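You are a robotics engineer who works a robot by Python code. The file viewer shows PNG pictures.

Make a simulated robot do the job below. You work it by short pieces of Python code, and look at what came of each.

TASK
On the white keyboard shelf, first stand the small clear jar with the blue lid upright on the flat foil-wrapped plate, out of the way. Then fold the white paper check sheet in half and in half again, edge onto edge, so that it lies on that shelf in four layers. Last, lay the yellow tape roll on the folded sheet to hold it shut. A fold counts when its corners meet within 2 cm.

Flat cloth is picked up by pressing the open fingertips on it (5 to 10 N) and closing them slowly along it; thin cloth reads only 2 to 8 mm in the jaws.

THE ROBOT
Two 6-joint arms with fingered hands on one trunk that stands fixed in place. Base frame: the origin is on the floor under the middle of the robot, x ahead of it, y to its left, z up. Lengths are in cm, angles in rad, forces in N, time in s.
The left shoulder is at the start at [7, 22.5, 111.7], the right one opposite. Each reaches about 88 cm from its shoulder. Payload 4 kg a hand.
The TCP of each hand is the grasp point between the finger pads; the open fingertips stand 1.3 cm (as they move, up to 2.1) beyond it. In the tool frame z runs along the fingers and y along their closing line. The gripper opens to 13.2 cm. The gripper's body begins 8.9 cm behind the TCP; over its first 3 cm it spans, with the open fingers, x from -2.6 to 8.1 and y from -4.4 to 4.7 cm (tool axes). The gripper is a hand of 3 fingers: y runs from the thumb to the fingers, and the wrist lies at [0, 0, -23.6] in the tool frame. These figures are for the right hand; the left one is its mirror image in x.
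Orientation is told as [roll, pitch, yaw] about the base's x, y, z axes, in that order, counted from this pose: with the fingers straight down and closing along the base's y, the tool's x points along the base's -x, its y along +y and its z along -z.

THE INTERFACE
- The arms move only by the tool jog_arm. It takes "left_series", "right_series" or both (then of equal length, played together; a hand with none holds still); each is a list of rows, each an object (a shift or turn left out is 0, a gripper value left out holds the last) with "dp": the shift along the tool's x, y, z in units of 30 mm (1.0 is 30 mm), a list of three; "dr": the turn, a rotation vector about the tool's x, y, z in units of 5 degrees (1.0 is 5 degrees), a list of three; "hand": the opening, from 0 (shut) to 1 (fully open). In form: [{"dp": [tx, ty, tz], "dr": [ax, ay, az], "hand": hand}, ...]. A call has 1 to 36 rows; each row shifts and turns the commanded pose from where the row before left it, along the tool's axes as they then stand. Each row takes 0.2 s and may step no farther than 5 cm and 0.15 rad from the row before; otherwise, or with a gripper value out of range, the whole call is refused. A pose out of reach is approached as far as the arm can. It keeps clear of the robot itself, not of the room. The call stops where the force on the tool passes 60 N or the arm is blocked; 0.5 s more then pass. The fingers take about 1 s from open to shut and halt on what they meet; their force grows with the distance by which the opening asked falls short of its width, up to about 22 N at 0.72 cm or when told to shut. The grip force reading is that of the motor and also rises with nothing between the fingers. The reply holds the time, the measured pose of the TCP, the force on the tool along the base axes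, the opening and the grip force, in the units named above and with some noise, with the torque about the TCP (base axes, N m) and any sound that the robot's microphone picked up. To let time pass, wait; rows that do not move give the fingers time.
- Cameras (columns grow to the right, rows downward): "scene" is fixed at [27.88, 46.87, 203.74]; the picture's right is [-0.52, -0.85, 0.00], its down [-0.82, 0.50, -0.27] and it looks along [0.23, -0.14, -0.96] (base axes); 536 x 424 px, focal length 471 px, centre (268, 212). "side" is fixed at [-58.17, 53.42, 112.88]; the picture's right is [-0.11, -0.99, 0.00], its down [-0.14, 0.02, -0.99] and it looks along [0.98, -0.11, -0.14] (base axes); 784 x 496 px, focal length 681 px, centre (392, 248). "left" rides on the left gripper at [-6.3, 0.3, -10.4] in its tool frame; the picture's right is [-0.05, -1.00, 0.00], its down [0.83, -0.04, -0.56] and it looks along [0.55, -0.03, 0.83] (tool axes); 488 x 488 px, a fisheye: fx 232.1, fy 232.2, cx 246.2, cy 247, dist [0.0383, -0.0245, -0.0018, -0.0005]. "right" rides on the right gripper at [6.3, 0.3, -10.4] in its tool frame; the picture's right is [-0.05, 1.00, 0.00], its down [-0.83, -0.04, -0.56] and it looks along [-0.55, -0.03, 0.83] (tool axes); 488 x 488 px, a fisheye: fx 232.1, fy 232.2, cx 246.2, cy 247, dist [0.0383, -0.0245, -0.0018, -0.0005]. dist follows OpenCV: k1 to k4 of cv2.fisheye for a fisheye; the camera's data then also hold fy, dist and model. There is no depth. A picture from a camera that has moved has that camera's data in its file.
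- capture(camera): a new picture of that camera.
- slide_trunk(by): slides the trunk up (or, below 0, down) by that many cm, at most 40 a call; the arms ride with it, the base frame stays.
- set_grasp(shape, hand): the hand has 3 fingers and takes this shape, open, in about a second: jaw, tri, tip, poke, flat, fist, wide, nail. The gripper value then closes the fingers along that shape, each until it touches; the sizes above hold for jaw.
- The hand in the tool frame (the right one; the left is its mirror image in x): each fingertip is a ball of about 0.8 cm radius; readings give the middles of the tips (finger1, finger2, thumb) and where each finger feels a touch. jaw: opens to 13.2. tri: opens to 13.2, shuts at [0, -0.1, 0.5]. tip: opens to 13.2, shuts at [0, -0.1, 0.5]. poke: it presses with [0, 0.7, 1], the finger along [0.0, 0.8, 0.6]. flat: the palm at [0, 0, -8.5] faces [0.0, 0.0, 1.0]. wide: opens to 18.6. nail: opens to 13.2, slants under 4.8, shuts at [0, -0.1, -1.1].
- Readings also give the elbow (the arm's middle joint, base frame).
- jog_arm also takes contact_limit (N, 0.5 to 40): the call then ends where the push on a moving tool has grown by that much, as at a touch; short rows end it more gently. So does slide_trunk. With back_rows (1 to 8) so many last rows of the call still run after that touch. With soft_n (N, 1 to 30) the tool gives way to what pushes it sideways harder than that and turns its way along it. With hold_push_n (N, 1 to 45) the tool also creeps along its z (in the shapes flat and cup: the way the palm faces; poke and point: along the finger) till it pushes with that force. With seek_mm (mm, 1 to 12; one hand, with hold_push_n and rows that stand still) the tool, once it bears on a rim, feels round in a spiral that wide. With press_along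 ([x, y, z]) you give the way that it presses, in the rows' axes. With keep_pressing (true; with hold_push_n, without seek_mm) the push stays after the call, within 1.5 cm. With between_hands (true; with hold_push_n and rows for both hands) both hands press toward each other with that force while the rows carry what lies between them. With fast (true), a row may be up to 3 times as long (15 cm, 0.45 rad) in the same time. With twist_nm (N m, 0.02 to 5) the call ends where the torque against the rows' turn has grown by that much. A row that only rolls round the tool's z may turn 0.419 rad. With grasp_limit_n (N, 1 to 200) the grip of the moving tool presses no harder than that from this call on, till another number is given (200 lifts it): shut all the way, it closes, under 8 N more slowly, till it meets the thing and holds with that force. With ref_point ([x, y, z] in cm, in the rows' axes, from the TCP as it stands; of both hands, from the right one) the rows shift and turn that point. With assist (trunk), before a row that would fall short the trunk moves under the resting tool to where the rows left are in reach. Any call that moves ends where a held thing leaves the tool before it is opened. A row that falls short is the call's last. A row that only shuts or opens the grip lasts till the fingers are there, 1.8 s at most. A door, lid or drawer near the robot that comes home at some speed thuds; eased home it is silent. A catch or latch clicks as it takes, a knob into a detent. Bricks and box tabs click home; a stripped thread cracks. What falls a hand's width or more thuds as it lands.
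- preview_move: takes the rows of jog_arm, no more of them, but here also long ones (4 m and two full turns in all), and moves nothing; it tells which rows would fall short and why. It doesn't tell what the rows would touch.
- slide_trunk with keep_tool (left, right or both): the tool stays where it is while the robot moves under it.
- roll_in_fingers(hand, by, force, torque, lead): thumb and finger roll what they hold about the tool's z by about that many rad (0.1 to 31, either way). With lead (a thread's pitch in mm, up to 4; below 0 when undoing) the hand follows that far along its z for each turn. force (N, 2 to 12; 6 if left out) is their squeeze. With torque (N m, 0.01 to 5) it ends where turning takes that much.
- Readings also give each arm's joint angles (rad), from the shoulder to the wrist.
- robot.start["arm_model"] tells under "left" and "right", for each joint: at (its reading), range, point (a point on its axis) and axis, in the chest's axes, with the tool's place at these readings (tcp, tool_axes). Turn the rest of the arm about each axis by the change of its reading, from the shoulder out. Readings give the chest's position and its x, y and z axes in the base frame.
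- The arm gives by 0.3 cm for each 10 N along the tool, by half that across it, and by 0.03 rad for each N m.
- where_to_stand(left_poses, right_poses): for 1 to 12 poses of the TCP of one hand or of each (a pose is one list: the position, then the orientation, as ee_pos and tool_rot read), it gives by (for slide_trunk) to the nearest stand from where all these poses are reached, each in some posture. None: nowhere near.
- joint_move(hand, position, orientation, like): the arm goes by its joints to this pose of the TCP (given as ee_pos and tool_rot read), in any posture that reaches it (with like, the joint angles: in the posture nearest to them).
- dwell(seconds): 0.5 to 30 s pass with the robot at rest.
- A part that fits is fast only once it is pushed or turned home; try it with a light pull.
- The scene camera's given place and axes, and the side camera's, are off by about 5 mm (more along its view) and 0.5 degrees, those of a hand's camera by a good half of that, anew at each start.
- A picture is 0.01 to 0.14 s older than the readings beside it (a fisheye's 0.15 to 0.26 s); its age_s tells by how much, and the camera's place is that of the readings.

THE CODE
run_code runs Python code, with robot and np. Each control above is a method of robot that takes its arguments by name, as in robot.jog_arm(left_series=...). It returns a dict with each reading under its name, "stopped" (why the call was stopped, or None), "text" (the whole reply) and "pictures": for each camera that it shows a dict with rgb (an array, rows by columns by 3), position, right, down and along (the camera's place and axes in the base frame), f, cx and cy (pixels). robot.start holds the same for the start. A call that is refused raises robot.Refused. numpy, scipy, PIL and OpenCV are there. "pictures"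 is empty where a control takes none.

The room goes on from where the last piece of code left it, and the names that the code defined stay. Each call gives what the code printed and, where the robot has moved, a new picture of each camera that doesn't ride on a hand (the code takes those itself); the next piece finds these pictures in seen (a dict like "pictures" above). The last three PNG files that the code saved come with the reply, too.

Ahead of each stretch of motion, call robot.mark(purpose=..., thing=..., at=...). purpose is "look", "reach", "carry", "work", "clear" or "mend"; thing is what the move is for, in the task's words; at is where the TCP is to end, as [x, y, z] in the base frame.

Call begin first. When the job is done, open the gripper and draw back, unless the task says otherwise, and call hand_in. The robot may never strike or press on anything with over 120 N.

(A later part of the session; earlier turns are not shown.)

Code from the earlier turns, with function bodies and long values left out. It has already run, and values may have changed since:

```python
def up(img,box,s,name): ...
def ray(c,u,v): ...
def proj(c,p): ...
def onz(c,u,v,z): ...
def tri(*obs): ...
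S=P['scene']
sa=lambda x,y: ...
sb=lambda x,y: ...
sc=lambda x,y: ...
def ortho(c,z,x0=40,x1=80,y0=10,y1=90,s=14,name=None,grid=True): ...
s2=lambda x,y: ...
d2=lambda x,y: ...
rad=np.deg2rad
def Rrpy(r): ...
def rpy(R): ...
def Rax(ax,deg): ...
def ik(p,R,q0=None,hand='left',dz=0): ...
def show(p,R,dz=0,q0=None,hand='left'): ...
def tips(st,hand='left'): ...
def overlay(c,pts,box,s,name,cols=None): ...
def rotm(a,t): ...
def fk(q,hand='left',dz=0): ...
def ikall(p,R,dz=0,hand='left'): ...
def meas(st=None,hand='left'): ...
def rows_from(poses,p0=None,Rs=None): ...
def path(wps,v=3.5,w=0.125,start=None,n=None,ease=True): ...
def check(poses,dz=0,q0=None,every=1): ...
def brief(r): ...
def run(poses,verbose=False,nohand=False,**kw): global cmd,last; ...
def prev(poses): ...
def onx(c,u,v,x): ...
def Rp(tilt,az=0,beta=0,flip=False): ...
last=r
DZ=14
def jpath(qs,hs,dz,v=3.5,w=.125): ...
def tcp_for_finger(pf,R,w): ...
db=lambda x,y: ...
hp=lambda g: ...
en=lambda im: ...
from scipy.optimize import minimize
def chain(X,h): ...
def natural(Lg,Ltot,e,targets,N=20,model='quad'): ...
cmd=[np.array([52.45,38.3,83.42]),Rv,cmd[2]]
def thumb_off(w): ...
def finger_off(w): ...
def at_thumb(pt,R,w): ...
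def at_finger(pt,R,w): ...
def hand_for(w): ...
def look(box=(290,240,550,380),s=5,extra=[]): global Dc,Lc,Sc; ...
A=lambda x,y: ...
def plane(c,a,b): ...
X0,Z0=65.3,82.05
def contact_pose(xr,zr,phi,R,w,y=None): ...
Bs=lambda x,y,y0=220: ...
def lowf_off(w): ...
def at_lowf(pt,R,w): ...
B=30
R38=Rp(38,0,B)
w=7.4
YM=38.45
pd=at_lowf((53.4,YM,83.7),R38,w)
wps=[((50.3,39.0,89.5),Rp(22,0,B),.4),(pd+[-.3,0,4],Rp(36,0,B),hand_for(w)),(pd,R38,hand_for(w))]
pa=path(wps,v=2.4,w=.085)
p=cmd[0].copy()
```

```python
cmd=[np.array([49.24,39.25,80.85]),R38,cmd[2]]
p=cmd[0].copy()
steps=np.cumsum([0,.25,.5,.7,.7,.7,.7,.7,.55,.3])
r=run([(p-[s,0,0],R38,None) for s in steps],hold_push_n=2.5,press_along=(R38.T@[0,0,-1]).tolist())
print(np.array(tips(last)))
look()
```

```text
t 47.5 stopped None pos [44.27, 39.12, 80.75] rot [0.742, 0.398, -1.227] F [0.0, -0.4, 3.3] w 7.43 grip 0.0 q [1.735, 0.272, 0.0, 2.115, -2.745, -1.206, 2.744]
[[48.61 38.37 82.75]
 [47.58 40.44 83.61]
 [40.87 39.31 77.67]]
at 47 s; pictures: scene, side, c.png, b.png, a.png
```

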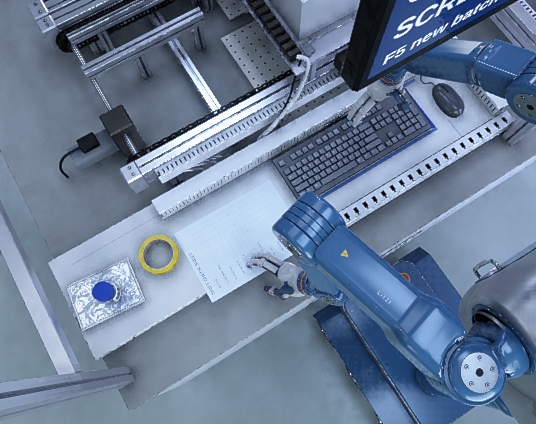

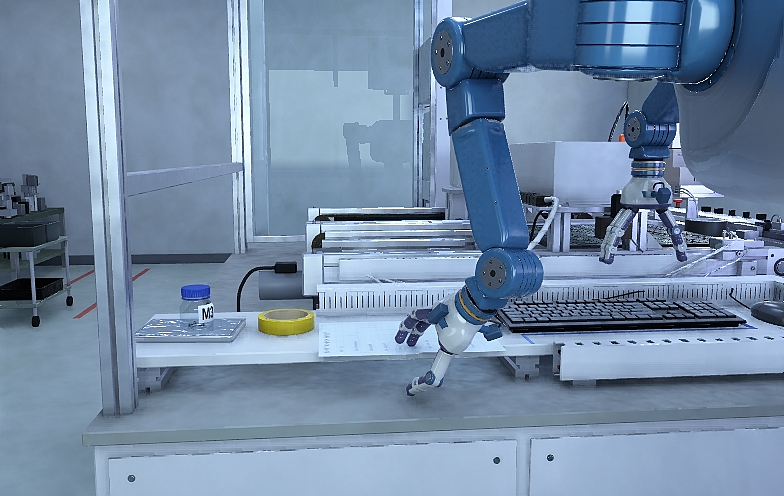

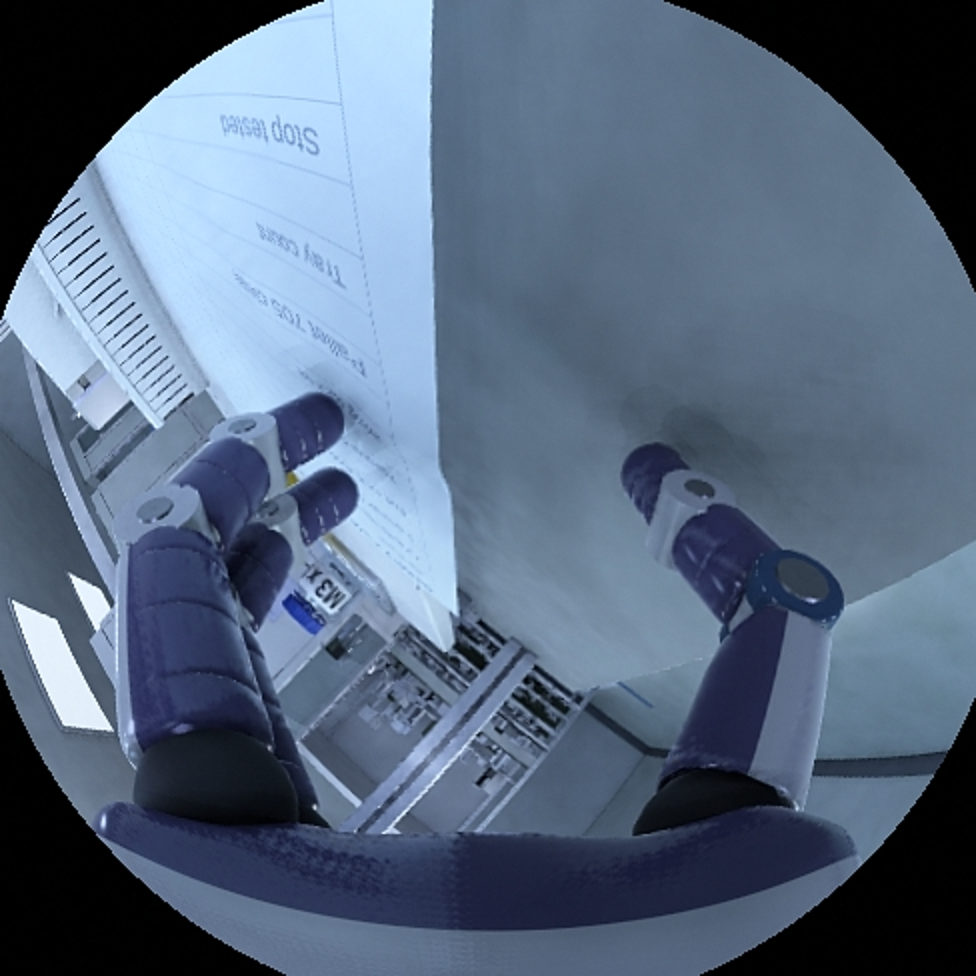

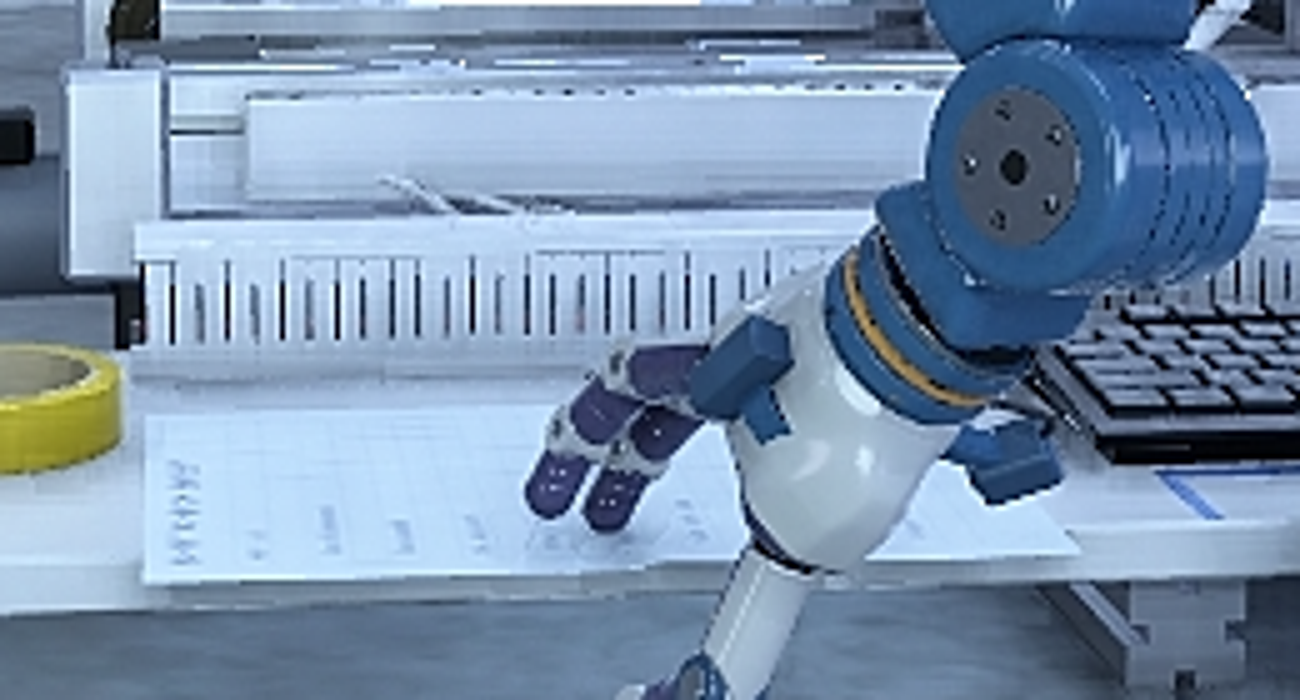

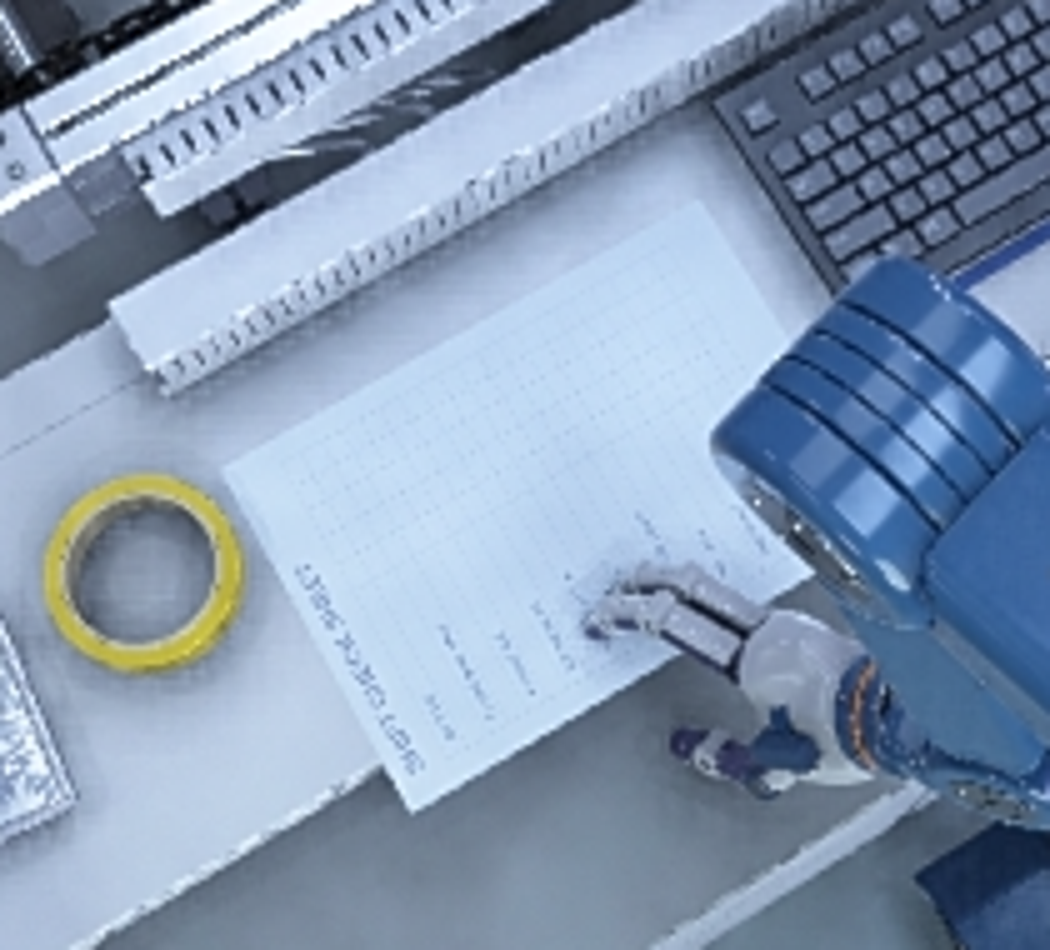

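```python
print('finger in side',onx(*Bs(608,510,240),48.6),'NL',onx(*Bs(143,584,240),44.6),'NR',onx(*Bs(1080,553,240),44.3))
cmd=[np.array([44.14,39.25,80.8]),R38,cmd[2]]
YM=38.55; X0=70.5; Z0=82.0
def TP(x,z,w,tau,y=None,beta=None,az=0):
    R=Rp(tau,az,B if beta is None else beta); return (at_thumb((x,YM if y is None else y,z),R,w),R,hand_for(w))
def CP(xr,zr,phi,w,tau=44,**k):
    return TP(X0+xr-.9*np.sin(rad(phi)),Z0+zr-.9*np.cos(rad(phi)),w,tau,**k)
wps=[TP(40.9,78.7,7.4,38,y=39.4),TP(44.5,79.6,5.2,42,y=38.8),TP(46.15,80.7,4,44),TP(46.2,82.2,3.6,44),TP(46.6,83.5,3.6,44),TP(47.6,84.2,3.6,44),TP(50,84.35,3.6,44),TP(52.4,84.45,3.6,44),
     CP(-17.0,3.7,31,3.6),CP(-16.2,4.7,42,4.0),CP(-15.4,5.7,52,4.6),CP(-14.4,6.6,62,5.3),CP(-12.8,7.4,77,6)]
pa=path(wps,v=.85); print(len(pa)); check(pa,DZ,every=4)
robot.mark(purpose='work',thing='white paper check sheet: first fold, near edge over to the far edge',at=TP(65.3,83.0,1,50)[0].tolist())
r=run(pa); print(np.array(tips(last)))
look(box=(290,220,550,380))
```

```text
finger in side [48.6  38.07 82.48] NL [44.6  53.17 81.73] NR [44.3  23.51 81.81]
28
0 [44.16 39.25 81.16] q [ 1.75  0.28  2.14 -2.74 -1.21  2.73] dq 0.03 e 0.00 elb [ 41.  31. 128.] wr [32. 27. 97.]
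4 [46.61 38.68 82.14] q [ 1.77  0.24  2.11 -2.73 -1.22  2.77] dq 0.02 e 0.00 elb [ 41.  30. 128.] wr [33. 27. 97.]
8 [47.95 38.36 84.58] q [ 1.83  0.23  2.15 -2.72 -1.23  2.77] dq 0.03 e 0.00 elb [ 41.  30. 130.] wr [34. 27. 99.]
12 [50.25 38.36 86.41] q [ 1.91  0.23  2.14 -2.69 -1.16  2.72] dq 0.02 e 0.00 elb [ 41.  30. 133.] wr [ 36.  27. 101.]
16 [53.63 38.36 86.54] q [ 1.92  0.2   2.04 -2.64 -1.06  2.68] dq 0.02 e 0.00 elb [ 41.  29. 133.] wr [ 39.  27. 101.]
20 [55.83 38.36 88.7 ] q [ 1.99  0.19  2.03 -2.6  -0.99  2.62] dq 0.02 e 0.00 elb [ 40.  29. 135.] wr [ 42.  27. 103.]
24 [57.98 38.36 91.18] q [ 2.07  0.19  2.01 -2.55 -0.92  2.55] dq 0.02 e 0.00 elb [ 39.  29. 137.] wr [ 44.  27. 106.]
27 [59.41 38.36 92.16] q [ 2.09  0.18  1.98 -2.51 -0.87  2.51] dq 0.01 e 0.00 elb [ 39.  28. 138.] wr [ 45.  27. 107.]
t 53.5 stopped None pos [59.58, 38.19, 92.1] rot [0.842, 0.369, -1.192] F [0.2, -0.2, -0.3] w 5.93 grip 0.1 q [2.08, 0.171, 0.0, 1.958, -2.508, -0.864, 2.51]
[[63.03 37.42 94.04]
 [62.23 39.47 94.9 ]
 [56.99 38.36 89.17]]
at 54 s; pictures: scene, side, c.png, b.png, a.png
```

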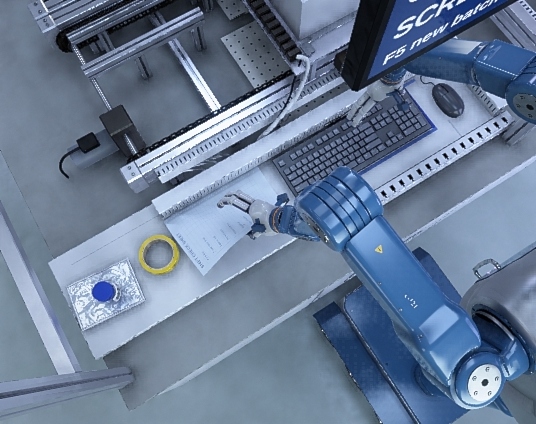

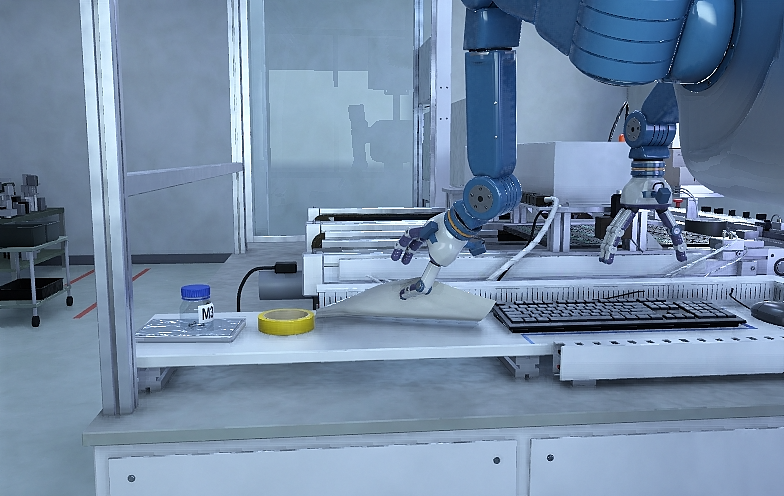

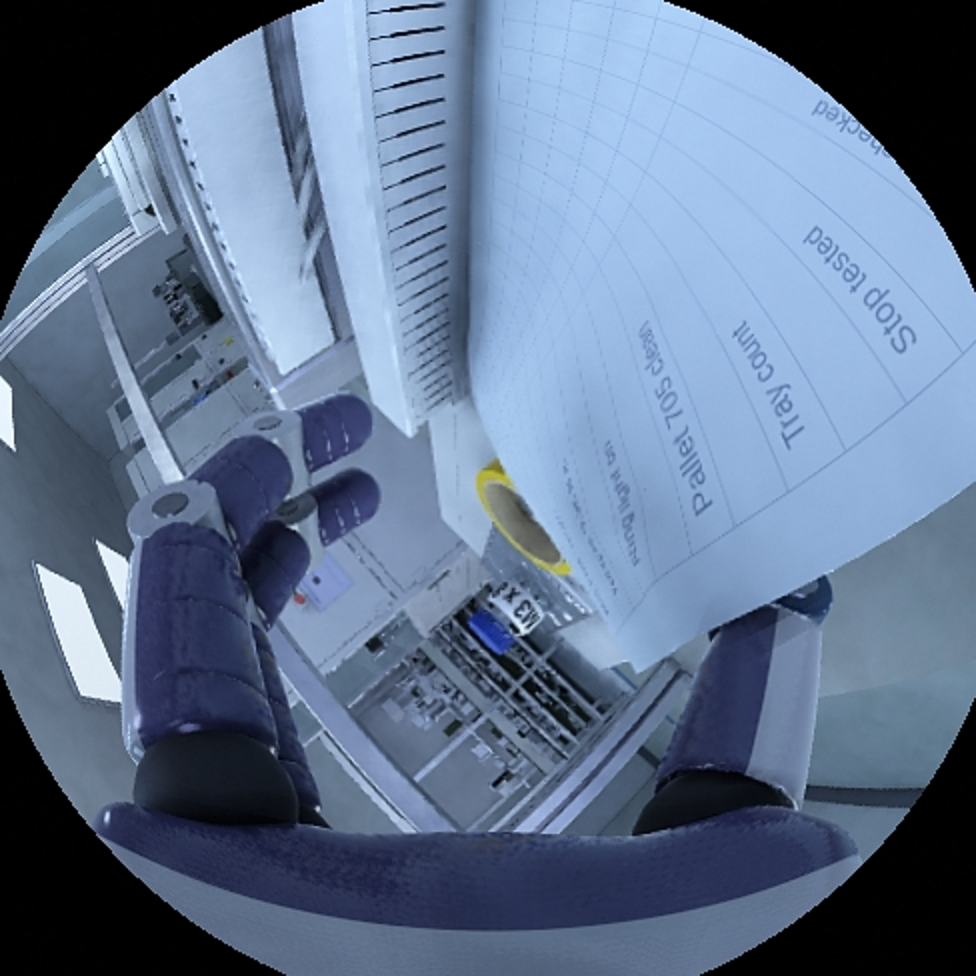

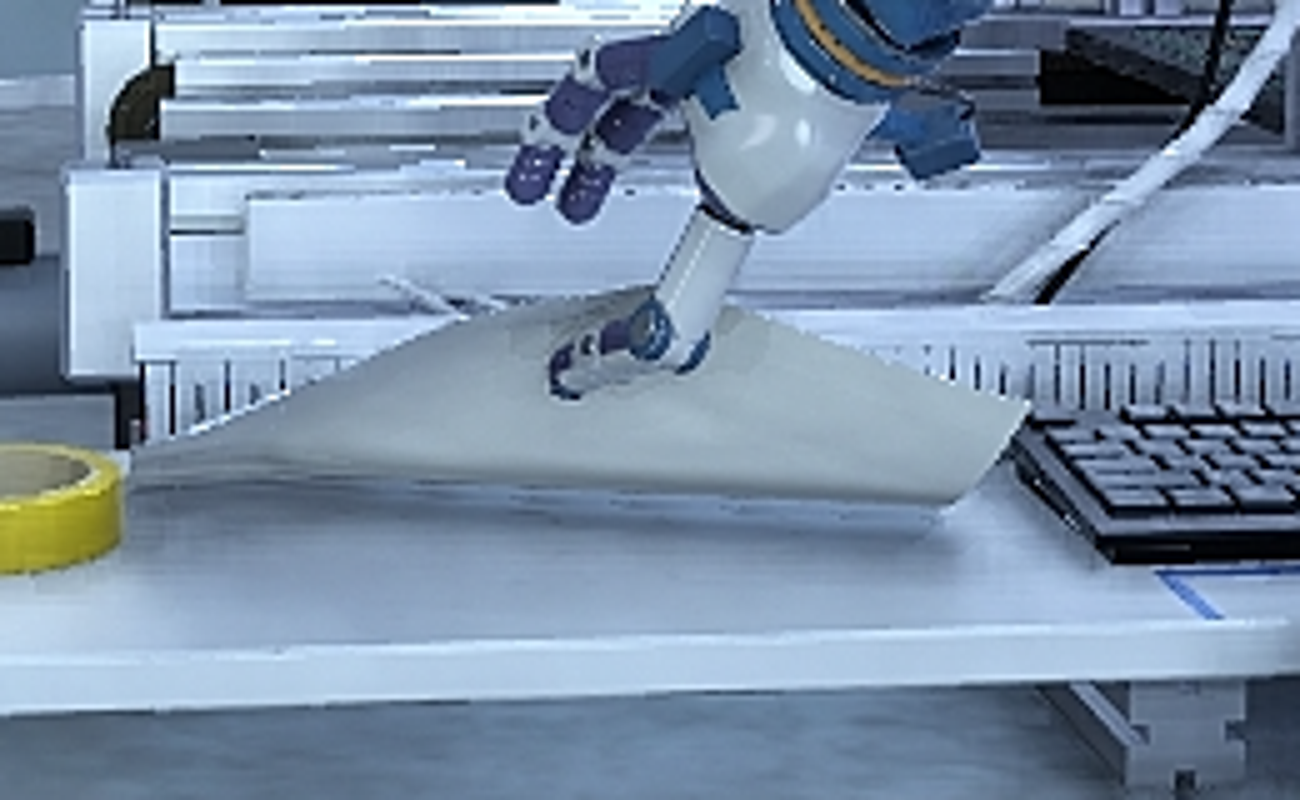

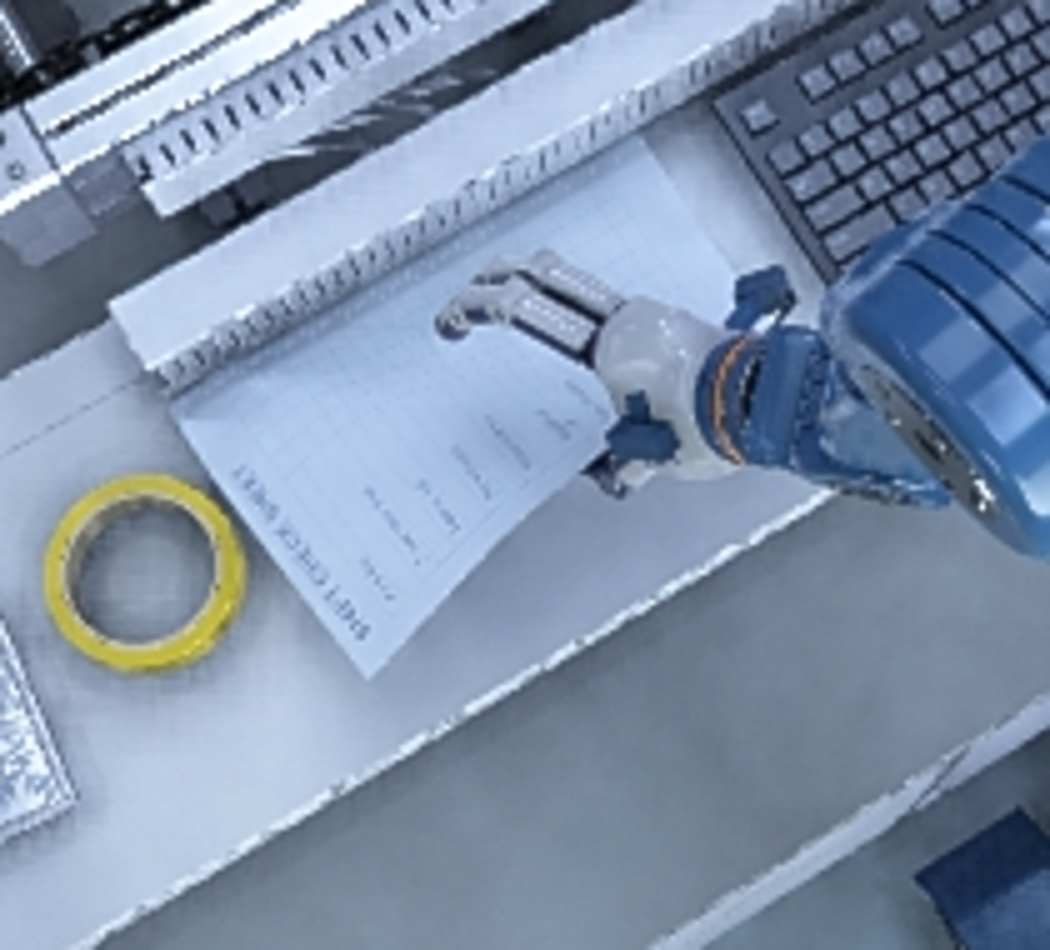

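```python
print('NL',tri(A(369,680),Bs(130,459)),'FL',onz(*A(170,410),82),'FR',onz(*A(640,138),82))
for xx in (52,53,54,55): print(xx,'NR',onx(*Bs(1030,402),xx),'top',onx(*Bs(650,286),xx+3))
lc=lambda x,y:(Lc,x/2-.5,y/2-.5)
print('edge pt',tri(lc(700,640),Bs(640,287)))
up(Lc['rgb'],(200,150,420,370),5,'a.png')
en=np.clip((Dc['rgb'].astype(float)-90)*1.7,0,255).astype(np.uint8); up(en,(300,265,510,345),7,'b.png')
en=np.clip((Sc['rgb'].astype(float)-110)*1.8,0,255).astype(np.uint8); up(en,(150,155,300,290),7,'c.png')
```

```text
NL (array([50.56, 52.6 , 87.42]), [0.87, 0.87]) FL [69.77 53.91 82.  ] FR [69.91 24.45 82.  ]
52 NR [52.   23.2  88.29] top [55.   35.75 91.99]
53 NR [53.   22.93 88.07] top [56.   35.59 91.81]
54 NR [54.   22.65 87.84] top [57.   35.44 91.62]
55 NR [55.   22.38 87.62] top [58.   35.28 91.44]
edge pt (array([53.13, 36.35, 92.26]), [0.06, 0.06])
at 54 s; pictures: a.png, b.png, c.png
```

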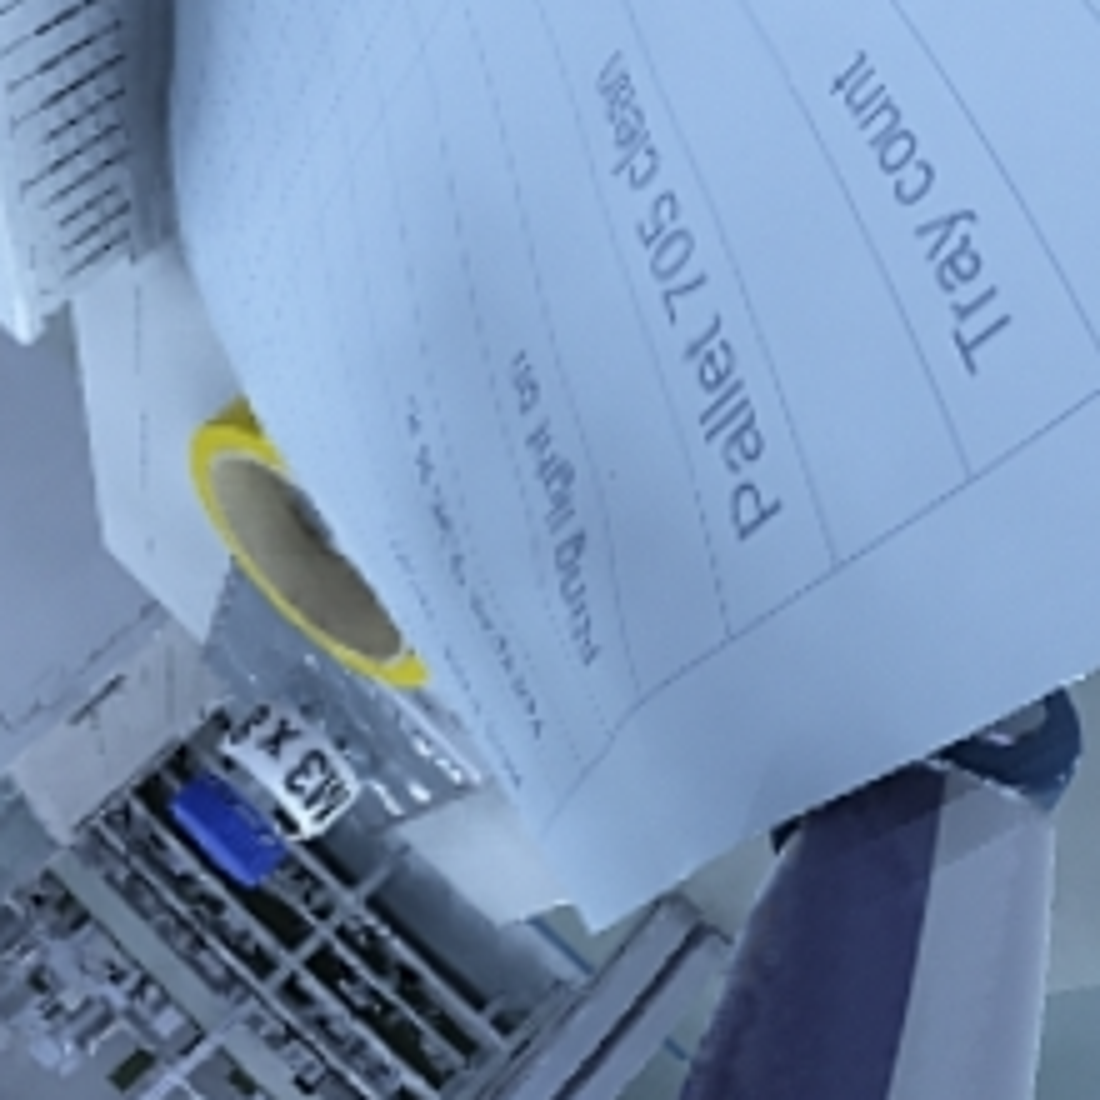

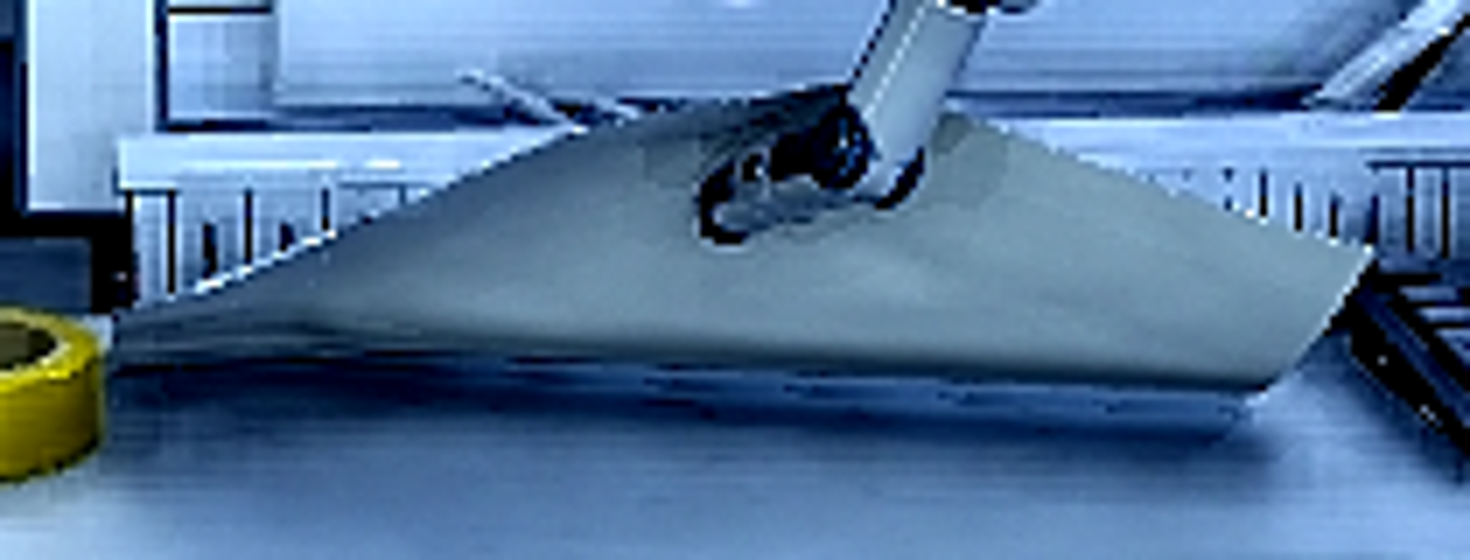

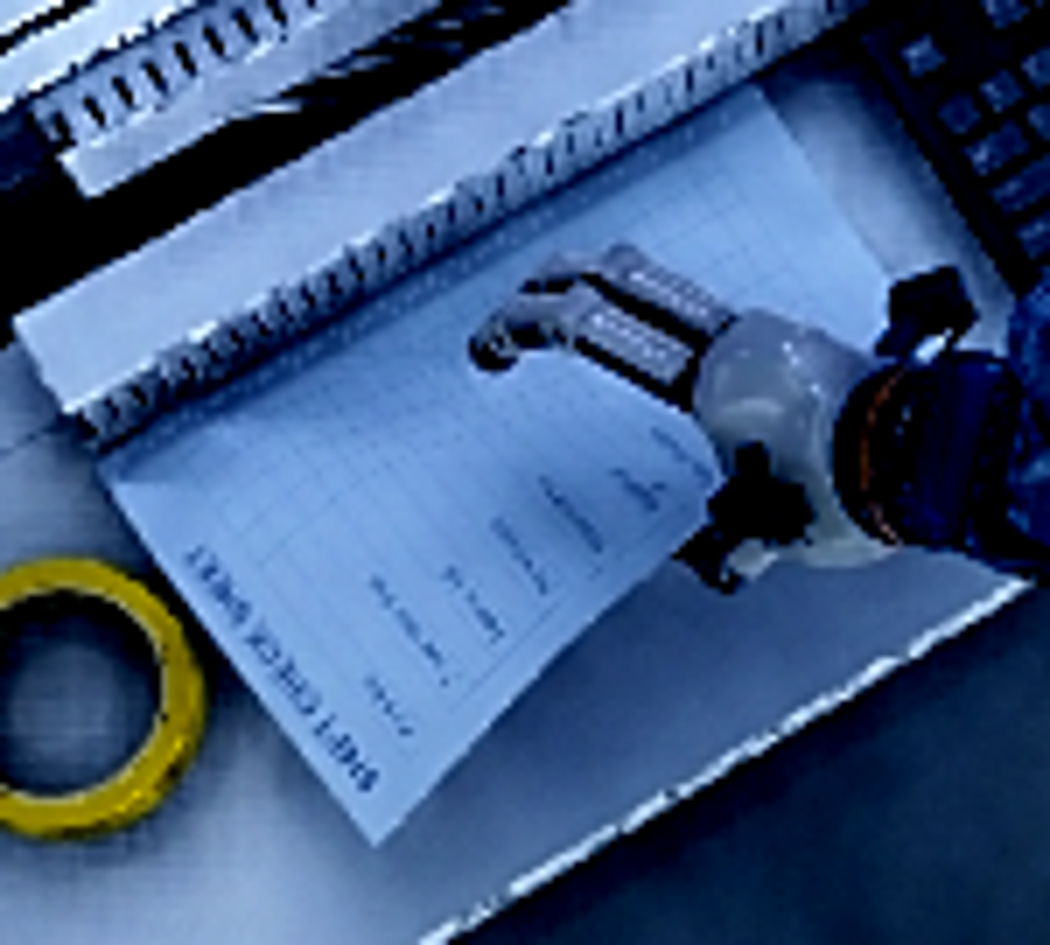

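```python
T0=cmd[0]+cmd[1]@thumb_off(6); print(T0)
wps=[TP(56.8,89.0,3.2,40),TP(56.75,88.8,1.4,32),TP(56.7,88.6,1.3,12),TP(56.9,88.4,1.3,-12)]
pa=path(wps,v=1.0,w=.085); print(len(pa)); check(pa,DZ,every=3)
r=run(pa); print(np.array(tips(last)))
look(box=(290,220,550,380))
```

```text
[56.82 38.55 89.2 ]
15
0 [59.2  38.36 91.86] q [ 2.09  0.18  1.97 -2.5  -0.86  2.5 ] dq 0.02 e 0.00 elb [ 39.  28. 138.] wr [ 45.  27. 107.]
3 [57.99 38.36 90.06] q [ 2.09  0.17  1.93 -2.33 -0.72  2.27] dq 0.12 e 0.00 elb [ 39.  28. 138.] wr [ 47.  27. 107.]
6 [58.05 38.36 89.48] q [ 2.09  0.14  1.79 -1.81 -0.56  1.69] dq 0.23 e 0.00 elb [ 39.  27. 138.] wr [ 51.  27. 109.]
9 [58.24 38.36 89.06] q [ 2.05  0.12  1.59 -1.19 -0.61  0.99] dq 0.22 e 0.00 elb [ 40.  26. 137.] wr [ 56.  27. 109.]
12 [58.43 38.36 88.57] q [ 1.94  0.1   1.34 -0.81 -0.84  0.51] dq 0.13 e 0.00 elb [ 41.  26. 134.] wr [ 61.  27. 109.]
14 [58.5  38.36 88.4 ] q [ 1.89  0.09  1.23 -0.72 -0.95  0.38] dq 0.04 e 0.00 elb [ 41.  25. 132.] wr [ 63.  27. 108.]
t 57.5 stopped None pos [58.68, 38.27, 88.26] rot [-0.239, 0.509, -1.69] F [-0.2, -0.1, -0.9] w 1.16 grip 0.1 q [1.871, 0.087, 0.0, 1.192, -0.707, -0.956, 0.367]
[[59.87 37.5  86.87]
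 [60.18 39.61 88.  ]
 [56.99 38.48 88.28]]
at 58 s; pictures: scene, side, c.png, b.png, a.png
```

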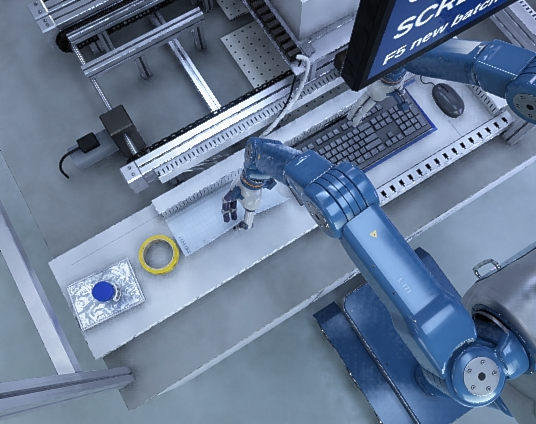

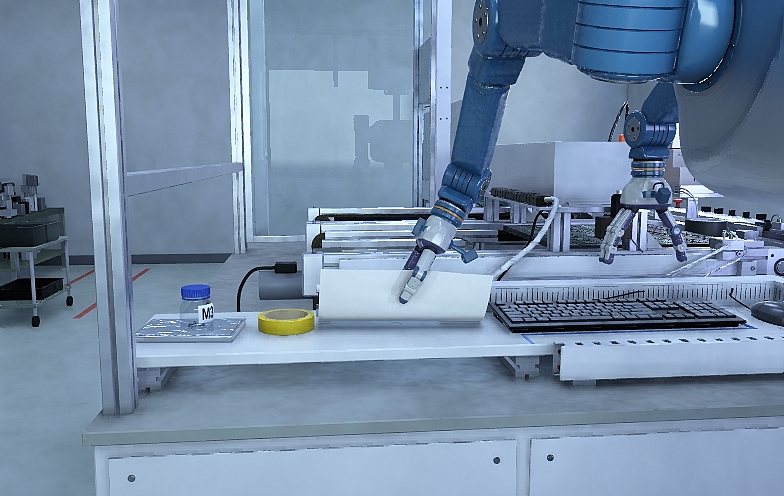

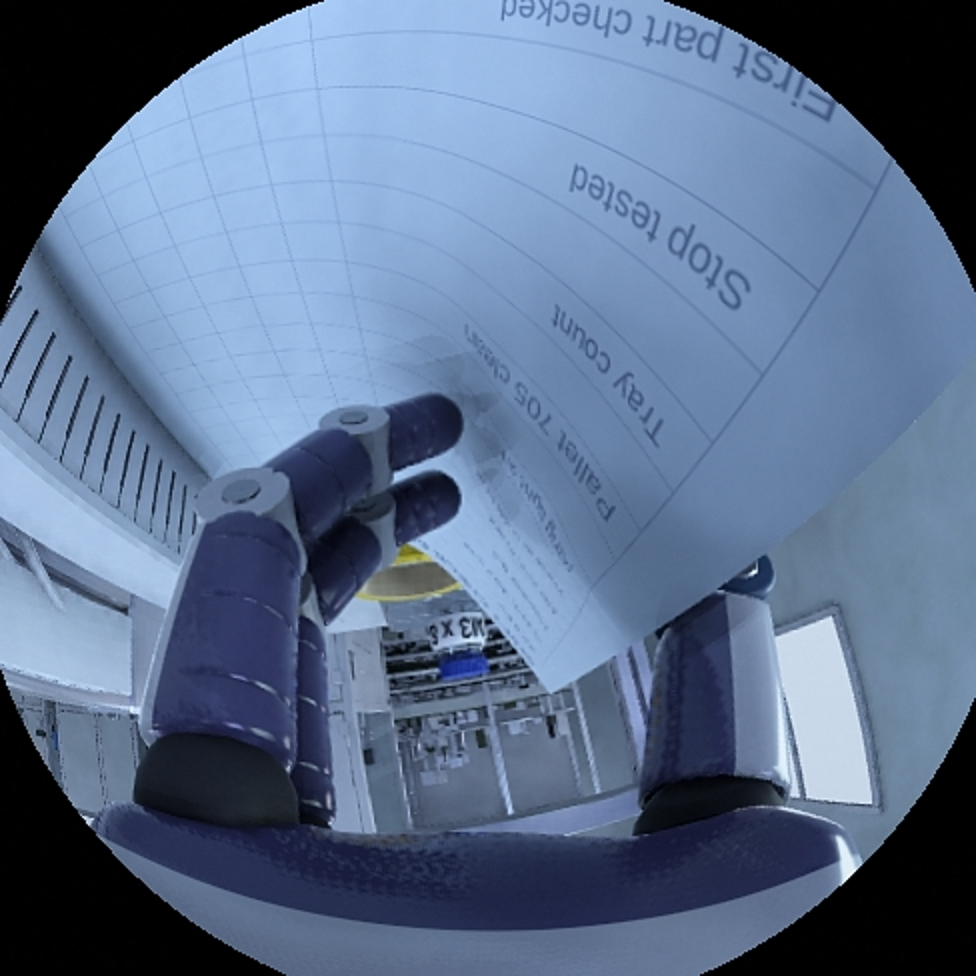

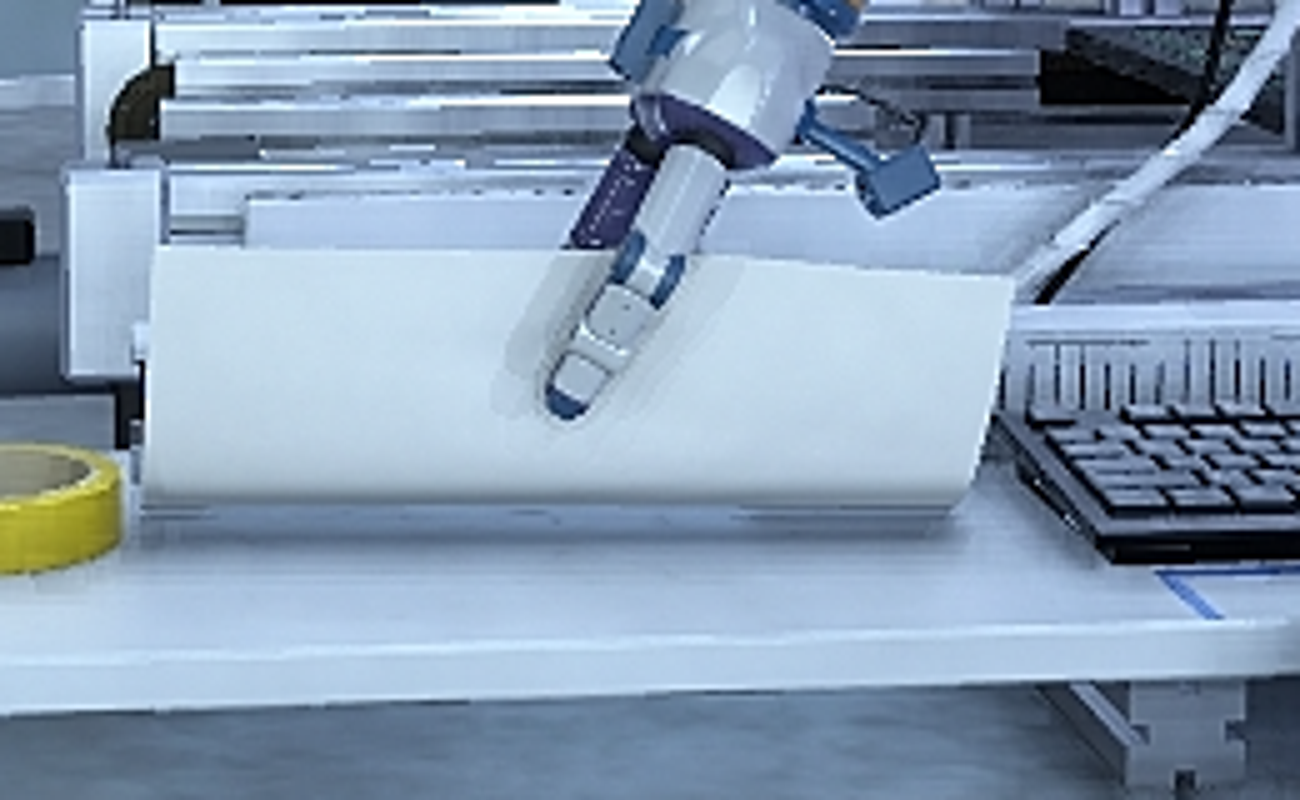

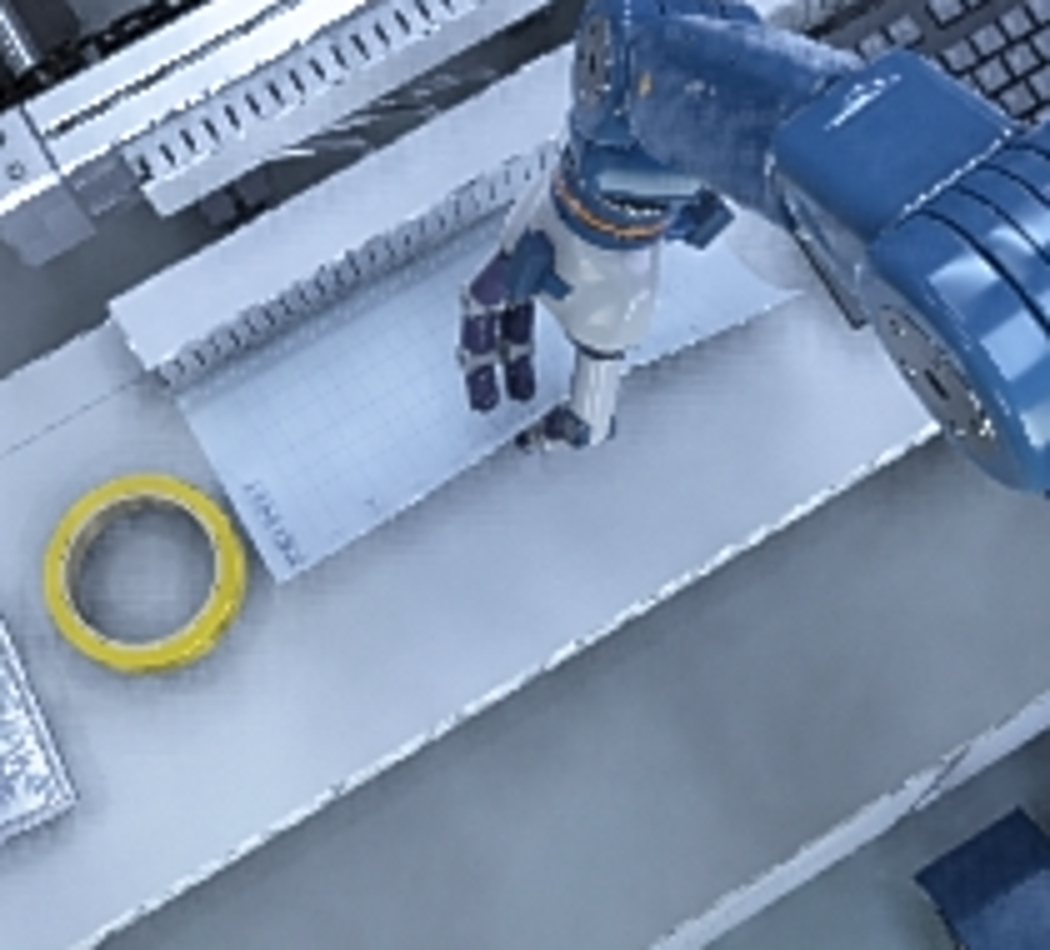

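```python
NL=tri(A(278,582),Bs(158,247)); NR=tri(A(805,291),Bs(1015,277)); print(NL,NR,'FL',onz(*A(174,402),82))
print('mid edge side',onx(*Bs(580,251),55.3),'thumb in side',onx(*Bs(567,398),57.0))
print('NL by hand cam',tri(A(278,582),Bs(158,247),(Lc,552/2-.5,692/2-.5)))
for e in (4.5,5,5.5,6):
    k=natural(7.5,21,e,[(-14,4),(57.7-70.5,88.75-82)],N=20)[-1]
    print(e,'phi %.0f mu %.2f slip %.0f'%(k['phi'],k['mu'],k['slip']),'edge',(k['x'][-1]+70.5).round(1),(k['z'][-1]+82).round(1))
```

```text
(array([55.66, 52.64, 93.57]), [0.22, 0.22]) (array([55.14, 23.24, 91.99]), [0.27, 0.27]) FL [70.05 53.52 82.  ]
mid edge side [55.3  38.12 93.2 ] thumb in side [57.   38.33 87.73]
NL by hand cam (array([55.73, 52.65, 93.69]), [0.23, 0.27, 0.19])
4.5 phi -14 mu 1.02 slip 97 edge 53.3 87.5
5 phi -10 mu 1.08 slip 94 edge 52.7 87.7
5.5 phi 55 mu 0.90 slip 4 edge 54.3 93.1
6 phi 44 mu 0.85 slip -3 edge 53.2 92.7
at 58 s; pictures: none, as the robot has not moved
```

```python
def solve(th,Lg,Ltot,e,tx,tz,model='quad'):
    N=len(th); h=Ltot/N; sp=(Ltot-e)/h; i=int(sp); fr=sp-i; wt=np.ones(N+1)*h; wt[[0,-1]]=h/2
    def E(T):
        X=np.concatenate([np.zeros(T.shape[:-1]+(2,)),T],-1); x,z=chain(X,h); d=np.diff(T,axis=-1)
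        eb=(Lg**3/h*(d*d/2 if model=='quad' else 1-np.cos(d))).sum(-1)
        px=x[...,i]*(1-fr)+x[...,i+1]*fr; pz=z[...,i]*(1-fr)+z[...,i+1]*fr
        return eb+(z*wt).sum(-1)+1000*(np.minimum(z,0)**2).sum(-1)+1000*((px-tx)**2+(pz-tz)**2),px,pz,x,z
    def fg(T):
        Bm=np.vstack([T,T+1e-6*np.eye(N),T-1e-6*np.eye(N)]); v=E(Bm)[0]; return v[0],(v[1:N+1]-v[N+1:])/2e-6
    th=minimize(fg,th,jac=True,method='BFGS').x
    _,px,pz,x,z=E(th); H=2000*(tx-px); V=2000*(tz-pz); phi=np.degrees(np.interp(sp,np.arange(N)+.5,th))
    return th,dict(x=x,z=z,H=H,V=V,phi=phi,slip=(np.degrees(np.arctan2(H,V))-phi+180)%360-180)
def march(Lg,Ltot,e0,phi0,tau0,T,N=28):
    th=np.clip(np.linspace(-.2,1.5,N),0,1.1); phi=phi0; out=[]
    for (x,z,tau) in T:
        for _ in range(3):
            e=e0+.9*rad(phi-phi0+tau-tau0)
            th,k=solve(th,Lg,Ltot,e,x+.9*np.sin(rad(phi))-X0,z+.9*np.cos(rad(phi))-Z0); phi=k['phi']
        print('thumb',x,z,'tau',tau,'e %.1f phi %.0f slip %.0f F %.0f'%(e,phi,k['slip'],np.hypot(k['H'],k['V'])),'edge (%.1f,%.1f)'%(k['x'][-1]+X0,k['z'][-1]+Z0),'apex x %.1f'%(k['x'].min()+X0),'kmax %.2f'%(np.diff(th).max()/(Ltot/N))); out.append(k)
    return out
o=march(7.5,21,5.4,64,-12,[(57,88.3,-12),(58,88.9,-12),(59,89.1,-8),(60,89.0,0),(61,88.6,8),(61.7,87.9,16),(62.1,87,24),(62.2,86,30),(62.2,85,32),(62.2,84.3,32)])
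print('conveyor duct',tri(sa(478,212),sb(690,60)))
ortho(S,91,70,95,20,70,14,'a.png')
```

```text
thumb 57 88.3 tau -12 e 5.3 phi 61 slip 15 F 16 edge (55.0,93.3) apex x 55.0 kmax 0.13
thumb 58 88.9 tau -12 e 5.5 phi 73 slip 18 F 18 edge (57.2,94.4) apex x 57.2 kmax 0.16
thumb 59 89.1 tau -8 e 5.8 phi 86 slip 21 F 22 edge (59.5,95.0) apex x 59.5 kmax 0.20
thumb 60 89.0 tau 0 e 6.2 phi 100 slip 22 F 28 edge (62.0,94.9) apex x 60.6 kmax 0.25
thumb 61 88.6 tau 8 e 6.5 phi 116 slip 21 F 37 edge (64.9,93.9) apex x 60.9 kmax 0.33
thumb 61.7 87.9 tau 16 e 6.9 phi 132 slip 18 F 53 edge (67.3,92.1) apex x 61.0 kmax 0.43
thumb 62.1 87 tau 24 e 7.3 phi 148 slip 13 F 80 edge (69.1,89.5) apex x 60.9 kmax 0.56
thumb 62.2 86 tau 30 e 7.6 phi 163 slip 8 F 129 edge (70.0,86.5) apex x 60.6 kmax 0.76
thumb 62.2 85 tau 32 e 7.9 phi 182 slip -1 F 209 edge (70.0,82.9) apex x 60.4 kmax 1.03
thumb 62.2 84.3 tau 32 e 8.0 phi 192 slip -6 F 306 edge (70.0,82.0) apex x 60.3 kmax 1.27
conveyor duct (array([77.74, 49.09, 87.59]), [0.54, 0.54])
at 58 s; pictures: a.png
```

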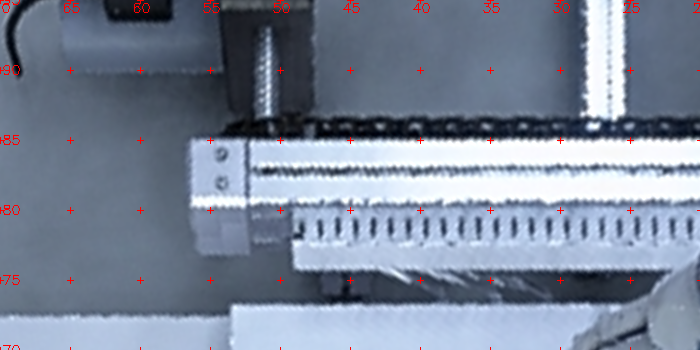

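```python
wps=[TP(57.9,89.2,2.3,-9,y=38.6,beta=25),TP(58.9,89.6,5,-2,y=38.7,beta=18),TP(59.9,89.6,8,6,y=38.8,beta=15),TP(60.9,89.1,9,14,y=38.85,beta=15),TP(61.5,88.2,9,22,y=38.9,beta=15),TP(61.7,87.2,9,28,y=38.9,beta=16),TP(61.7,86.3,9,32,y=38.9,beta=17)]
pa=path(wps,v=1.0,w=.06); print(len(pa)); check(pa,DZ,every=2); prev(pa)
```

```text
17
0 [58.81 38.38 88.59] q [ 1.9   0.1   1.22 -0.71 -0.94  0.37] dq 0.03 e 0.00 elb [ 41.  26. 132.] wr [ 63.  27. 109.]
2 [60.27 38.46 89.31] q [ 1.93  0.14  1.22 -0.64 -0.88  0.31] dq 0.04 e 0.00 elb [ 41.  27. 133.] wr [ 63.  29. 111.]
4 [61.81 38.55 89.71] q [ 1.96  0.18  1.23 -0.59 -0.8   0.26] dq 0.04 e 0.00 elb [ 40.  28. 134.] wr [ 63.  31. 112.]
6 [63.67 38.65 90.2 ] q [ 1.99  0.21  1.26 -0.58 -0.69  0.25] dq 0.06 e 0.00 elb [ 40.  29. 135.] wr [ 63.  32. 113.]
8 [65.28 38.72 90.61] q [ 2.02  0.23  1.31 -0.62 -0.57  0.31] dq 0.07 e 0.00 elb [ 40.  30. 136.] wr [ 62.  33. 113.]
10 [66.15 38.76 90.76] q [ 2.05  0.25  1.39 -0.81 -0.42  0.51] dq 0.12 e 0.00 elb [ 39.  31. 137.] wr [ 60.  33. 113.]
12 [66.39 38.8  90.58] q [ 2.07  0.27  1.49 -1.23 -0.3   0.94] dq 0.25 e 0.00 elb [ 39.  31. 137.] wr [ 58.  33. 112.]
14 [66.3  38.79 90.02] q [ 2.07  0.28  1.58 -1.96 -0.29  1.68] dq 0.38 e 0.00 elb [ 39.  32. 137.] wr [ 55.  32. 110.]
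16 [66.1  38.79 89.48] q [ 2.05  0.28  1.63 -2.29 -0.34  2.02] dq 0.10 e 0.00 elb [ 39.  32. 137.] wr [ 54.  32. 109.]
every row is in reach
left fingertips at the last pose, as now bent (base frame): [[68.0, 37.8, 89.4], [67.6, 40.1, 90.0], [65.1, 38.8, 88.2]]
at 58 s; pictures: scene, side
```

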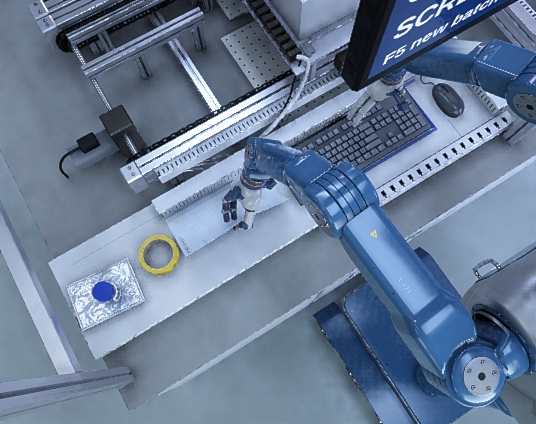

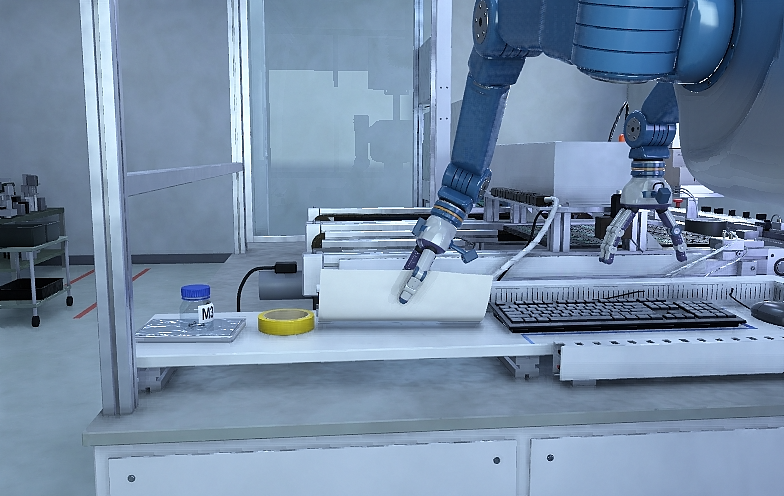

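```python
wps=[TP(57.9,89.2,2.3,-9,y=38.6,beta=25),TP(58.9,89.6,5,-2,y=38.7,beta=18),TP(59.9,89.6,8,6,y=38.8,beta=15),TP(60.9,89.1,9,14,y=38.85,beta=16)]
pa=path(wps,v=.9,w=.06)
r=run(pa); print(np.array(tips(last)))
look(box=(290,220,550,380))
```

```text
t 60.3 stopped None pos [66.16, 38.73, 90.77] rot [0.254, 0.27, -1.504] F [0.0, 0.2, -0.4] w 8.76 grip 0.1 q [2.032, 0.232, 0.0, 1.354, -0.771, -0.461, 0.476]
[[71.37 37.73 91.21]
 [71.44 40.   91.83]
 [61.02 38.9  89.1 ]]
at 60 s; pictures: scene, side, c.png, b.png, a.png
```

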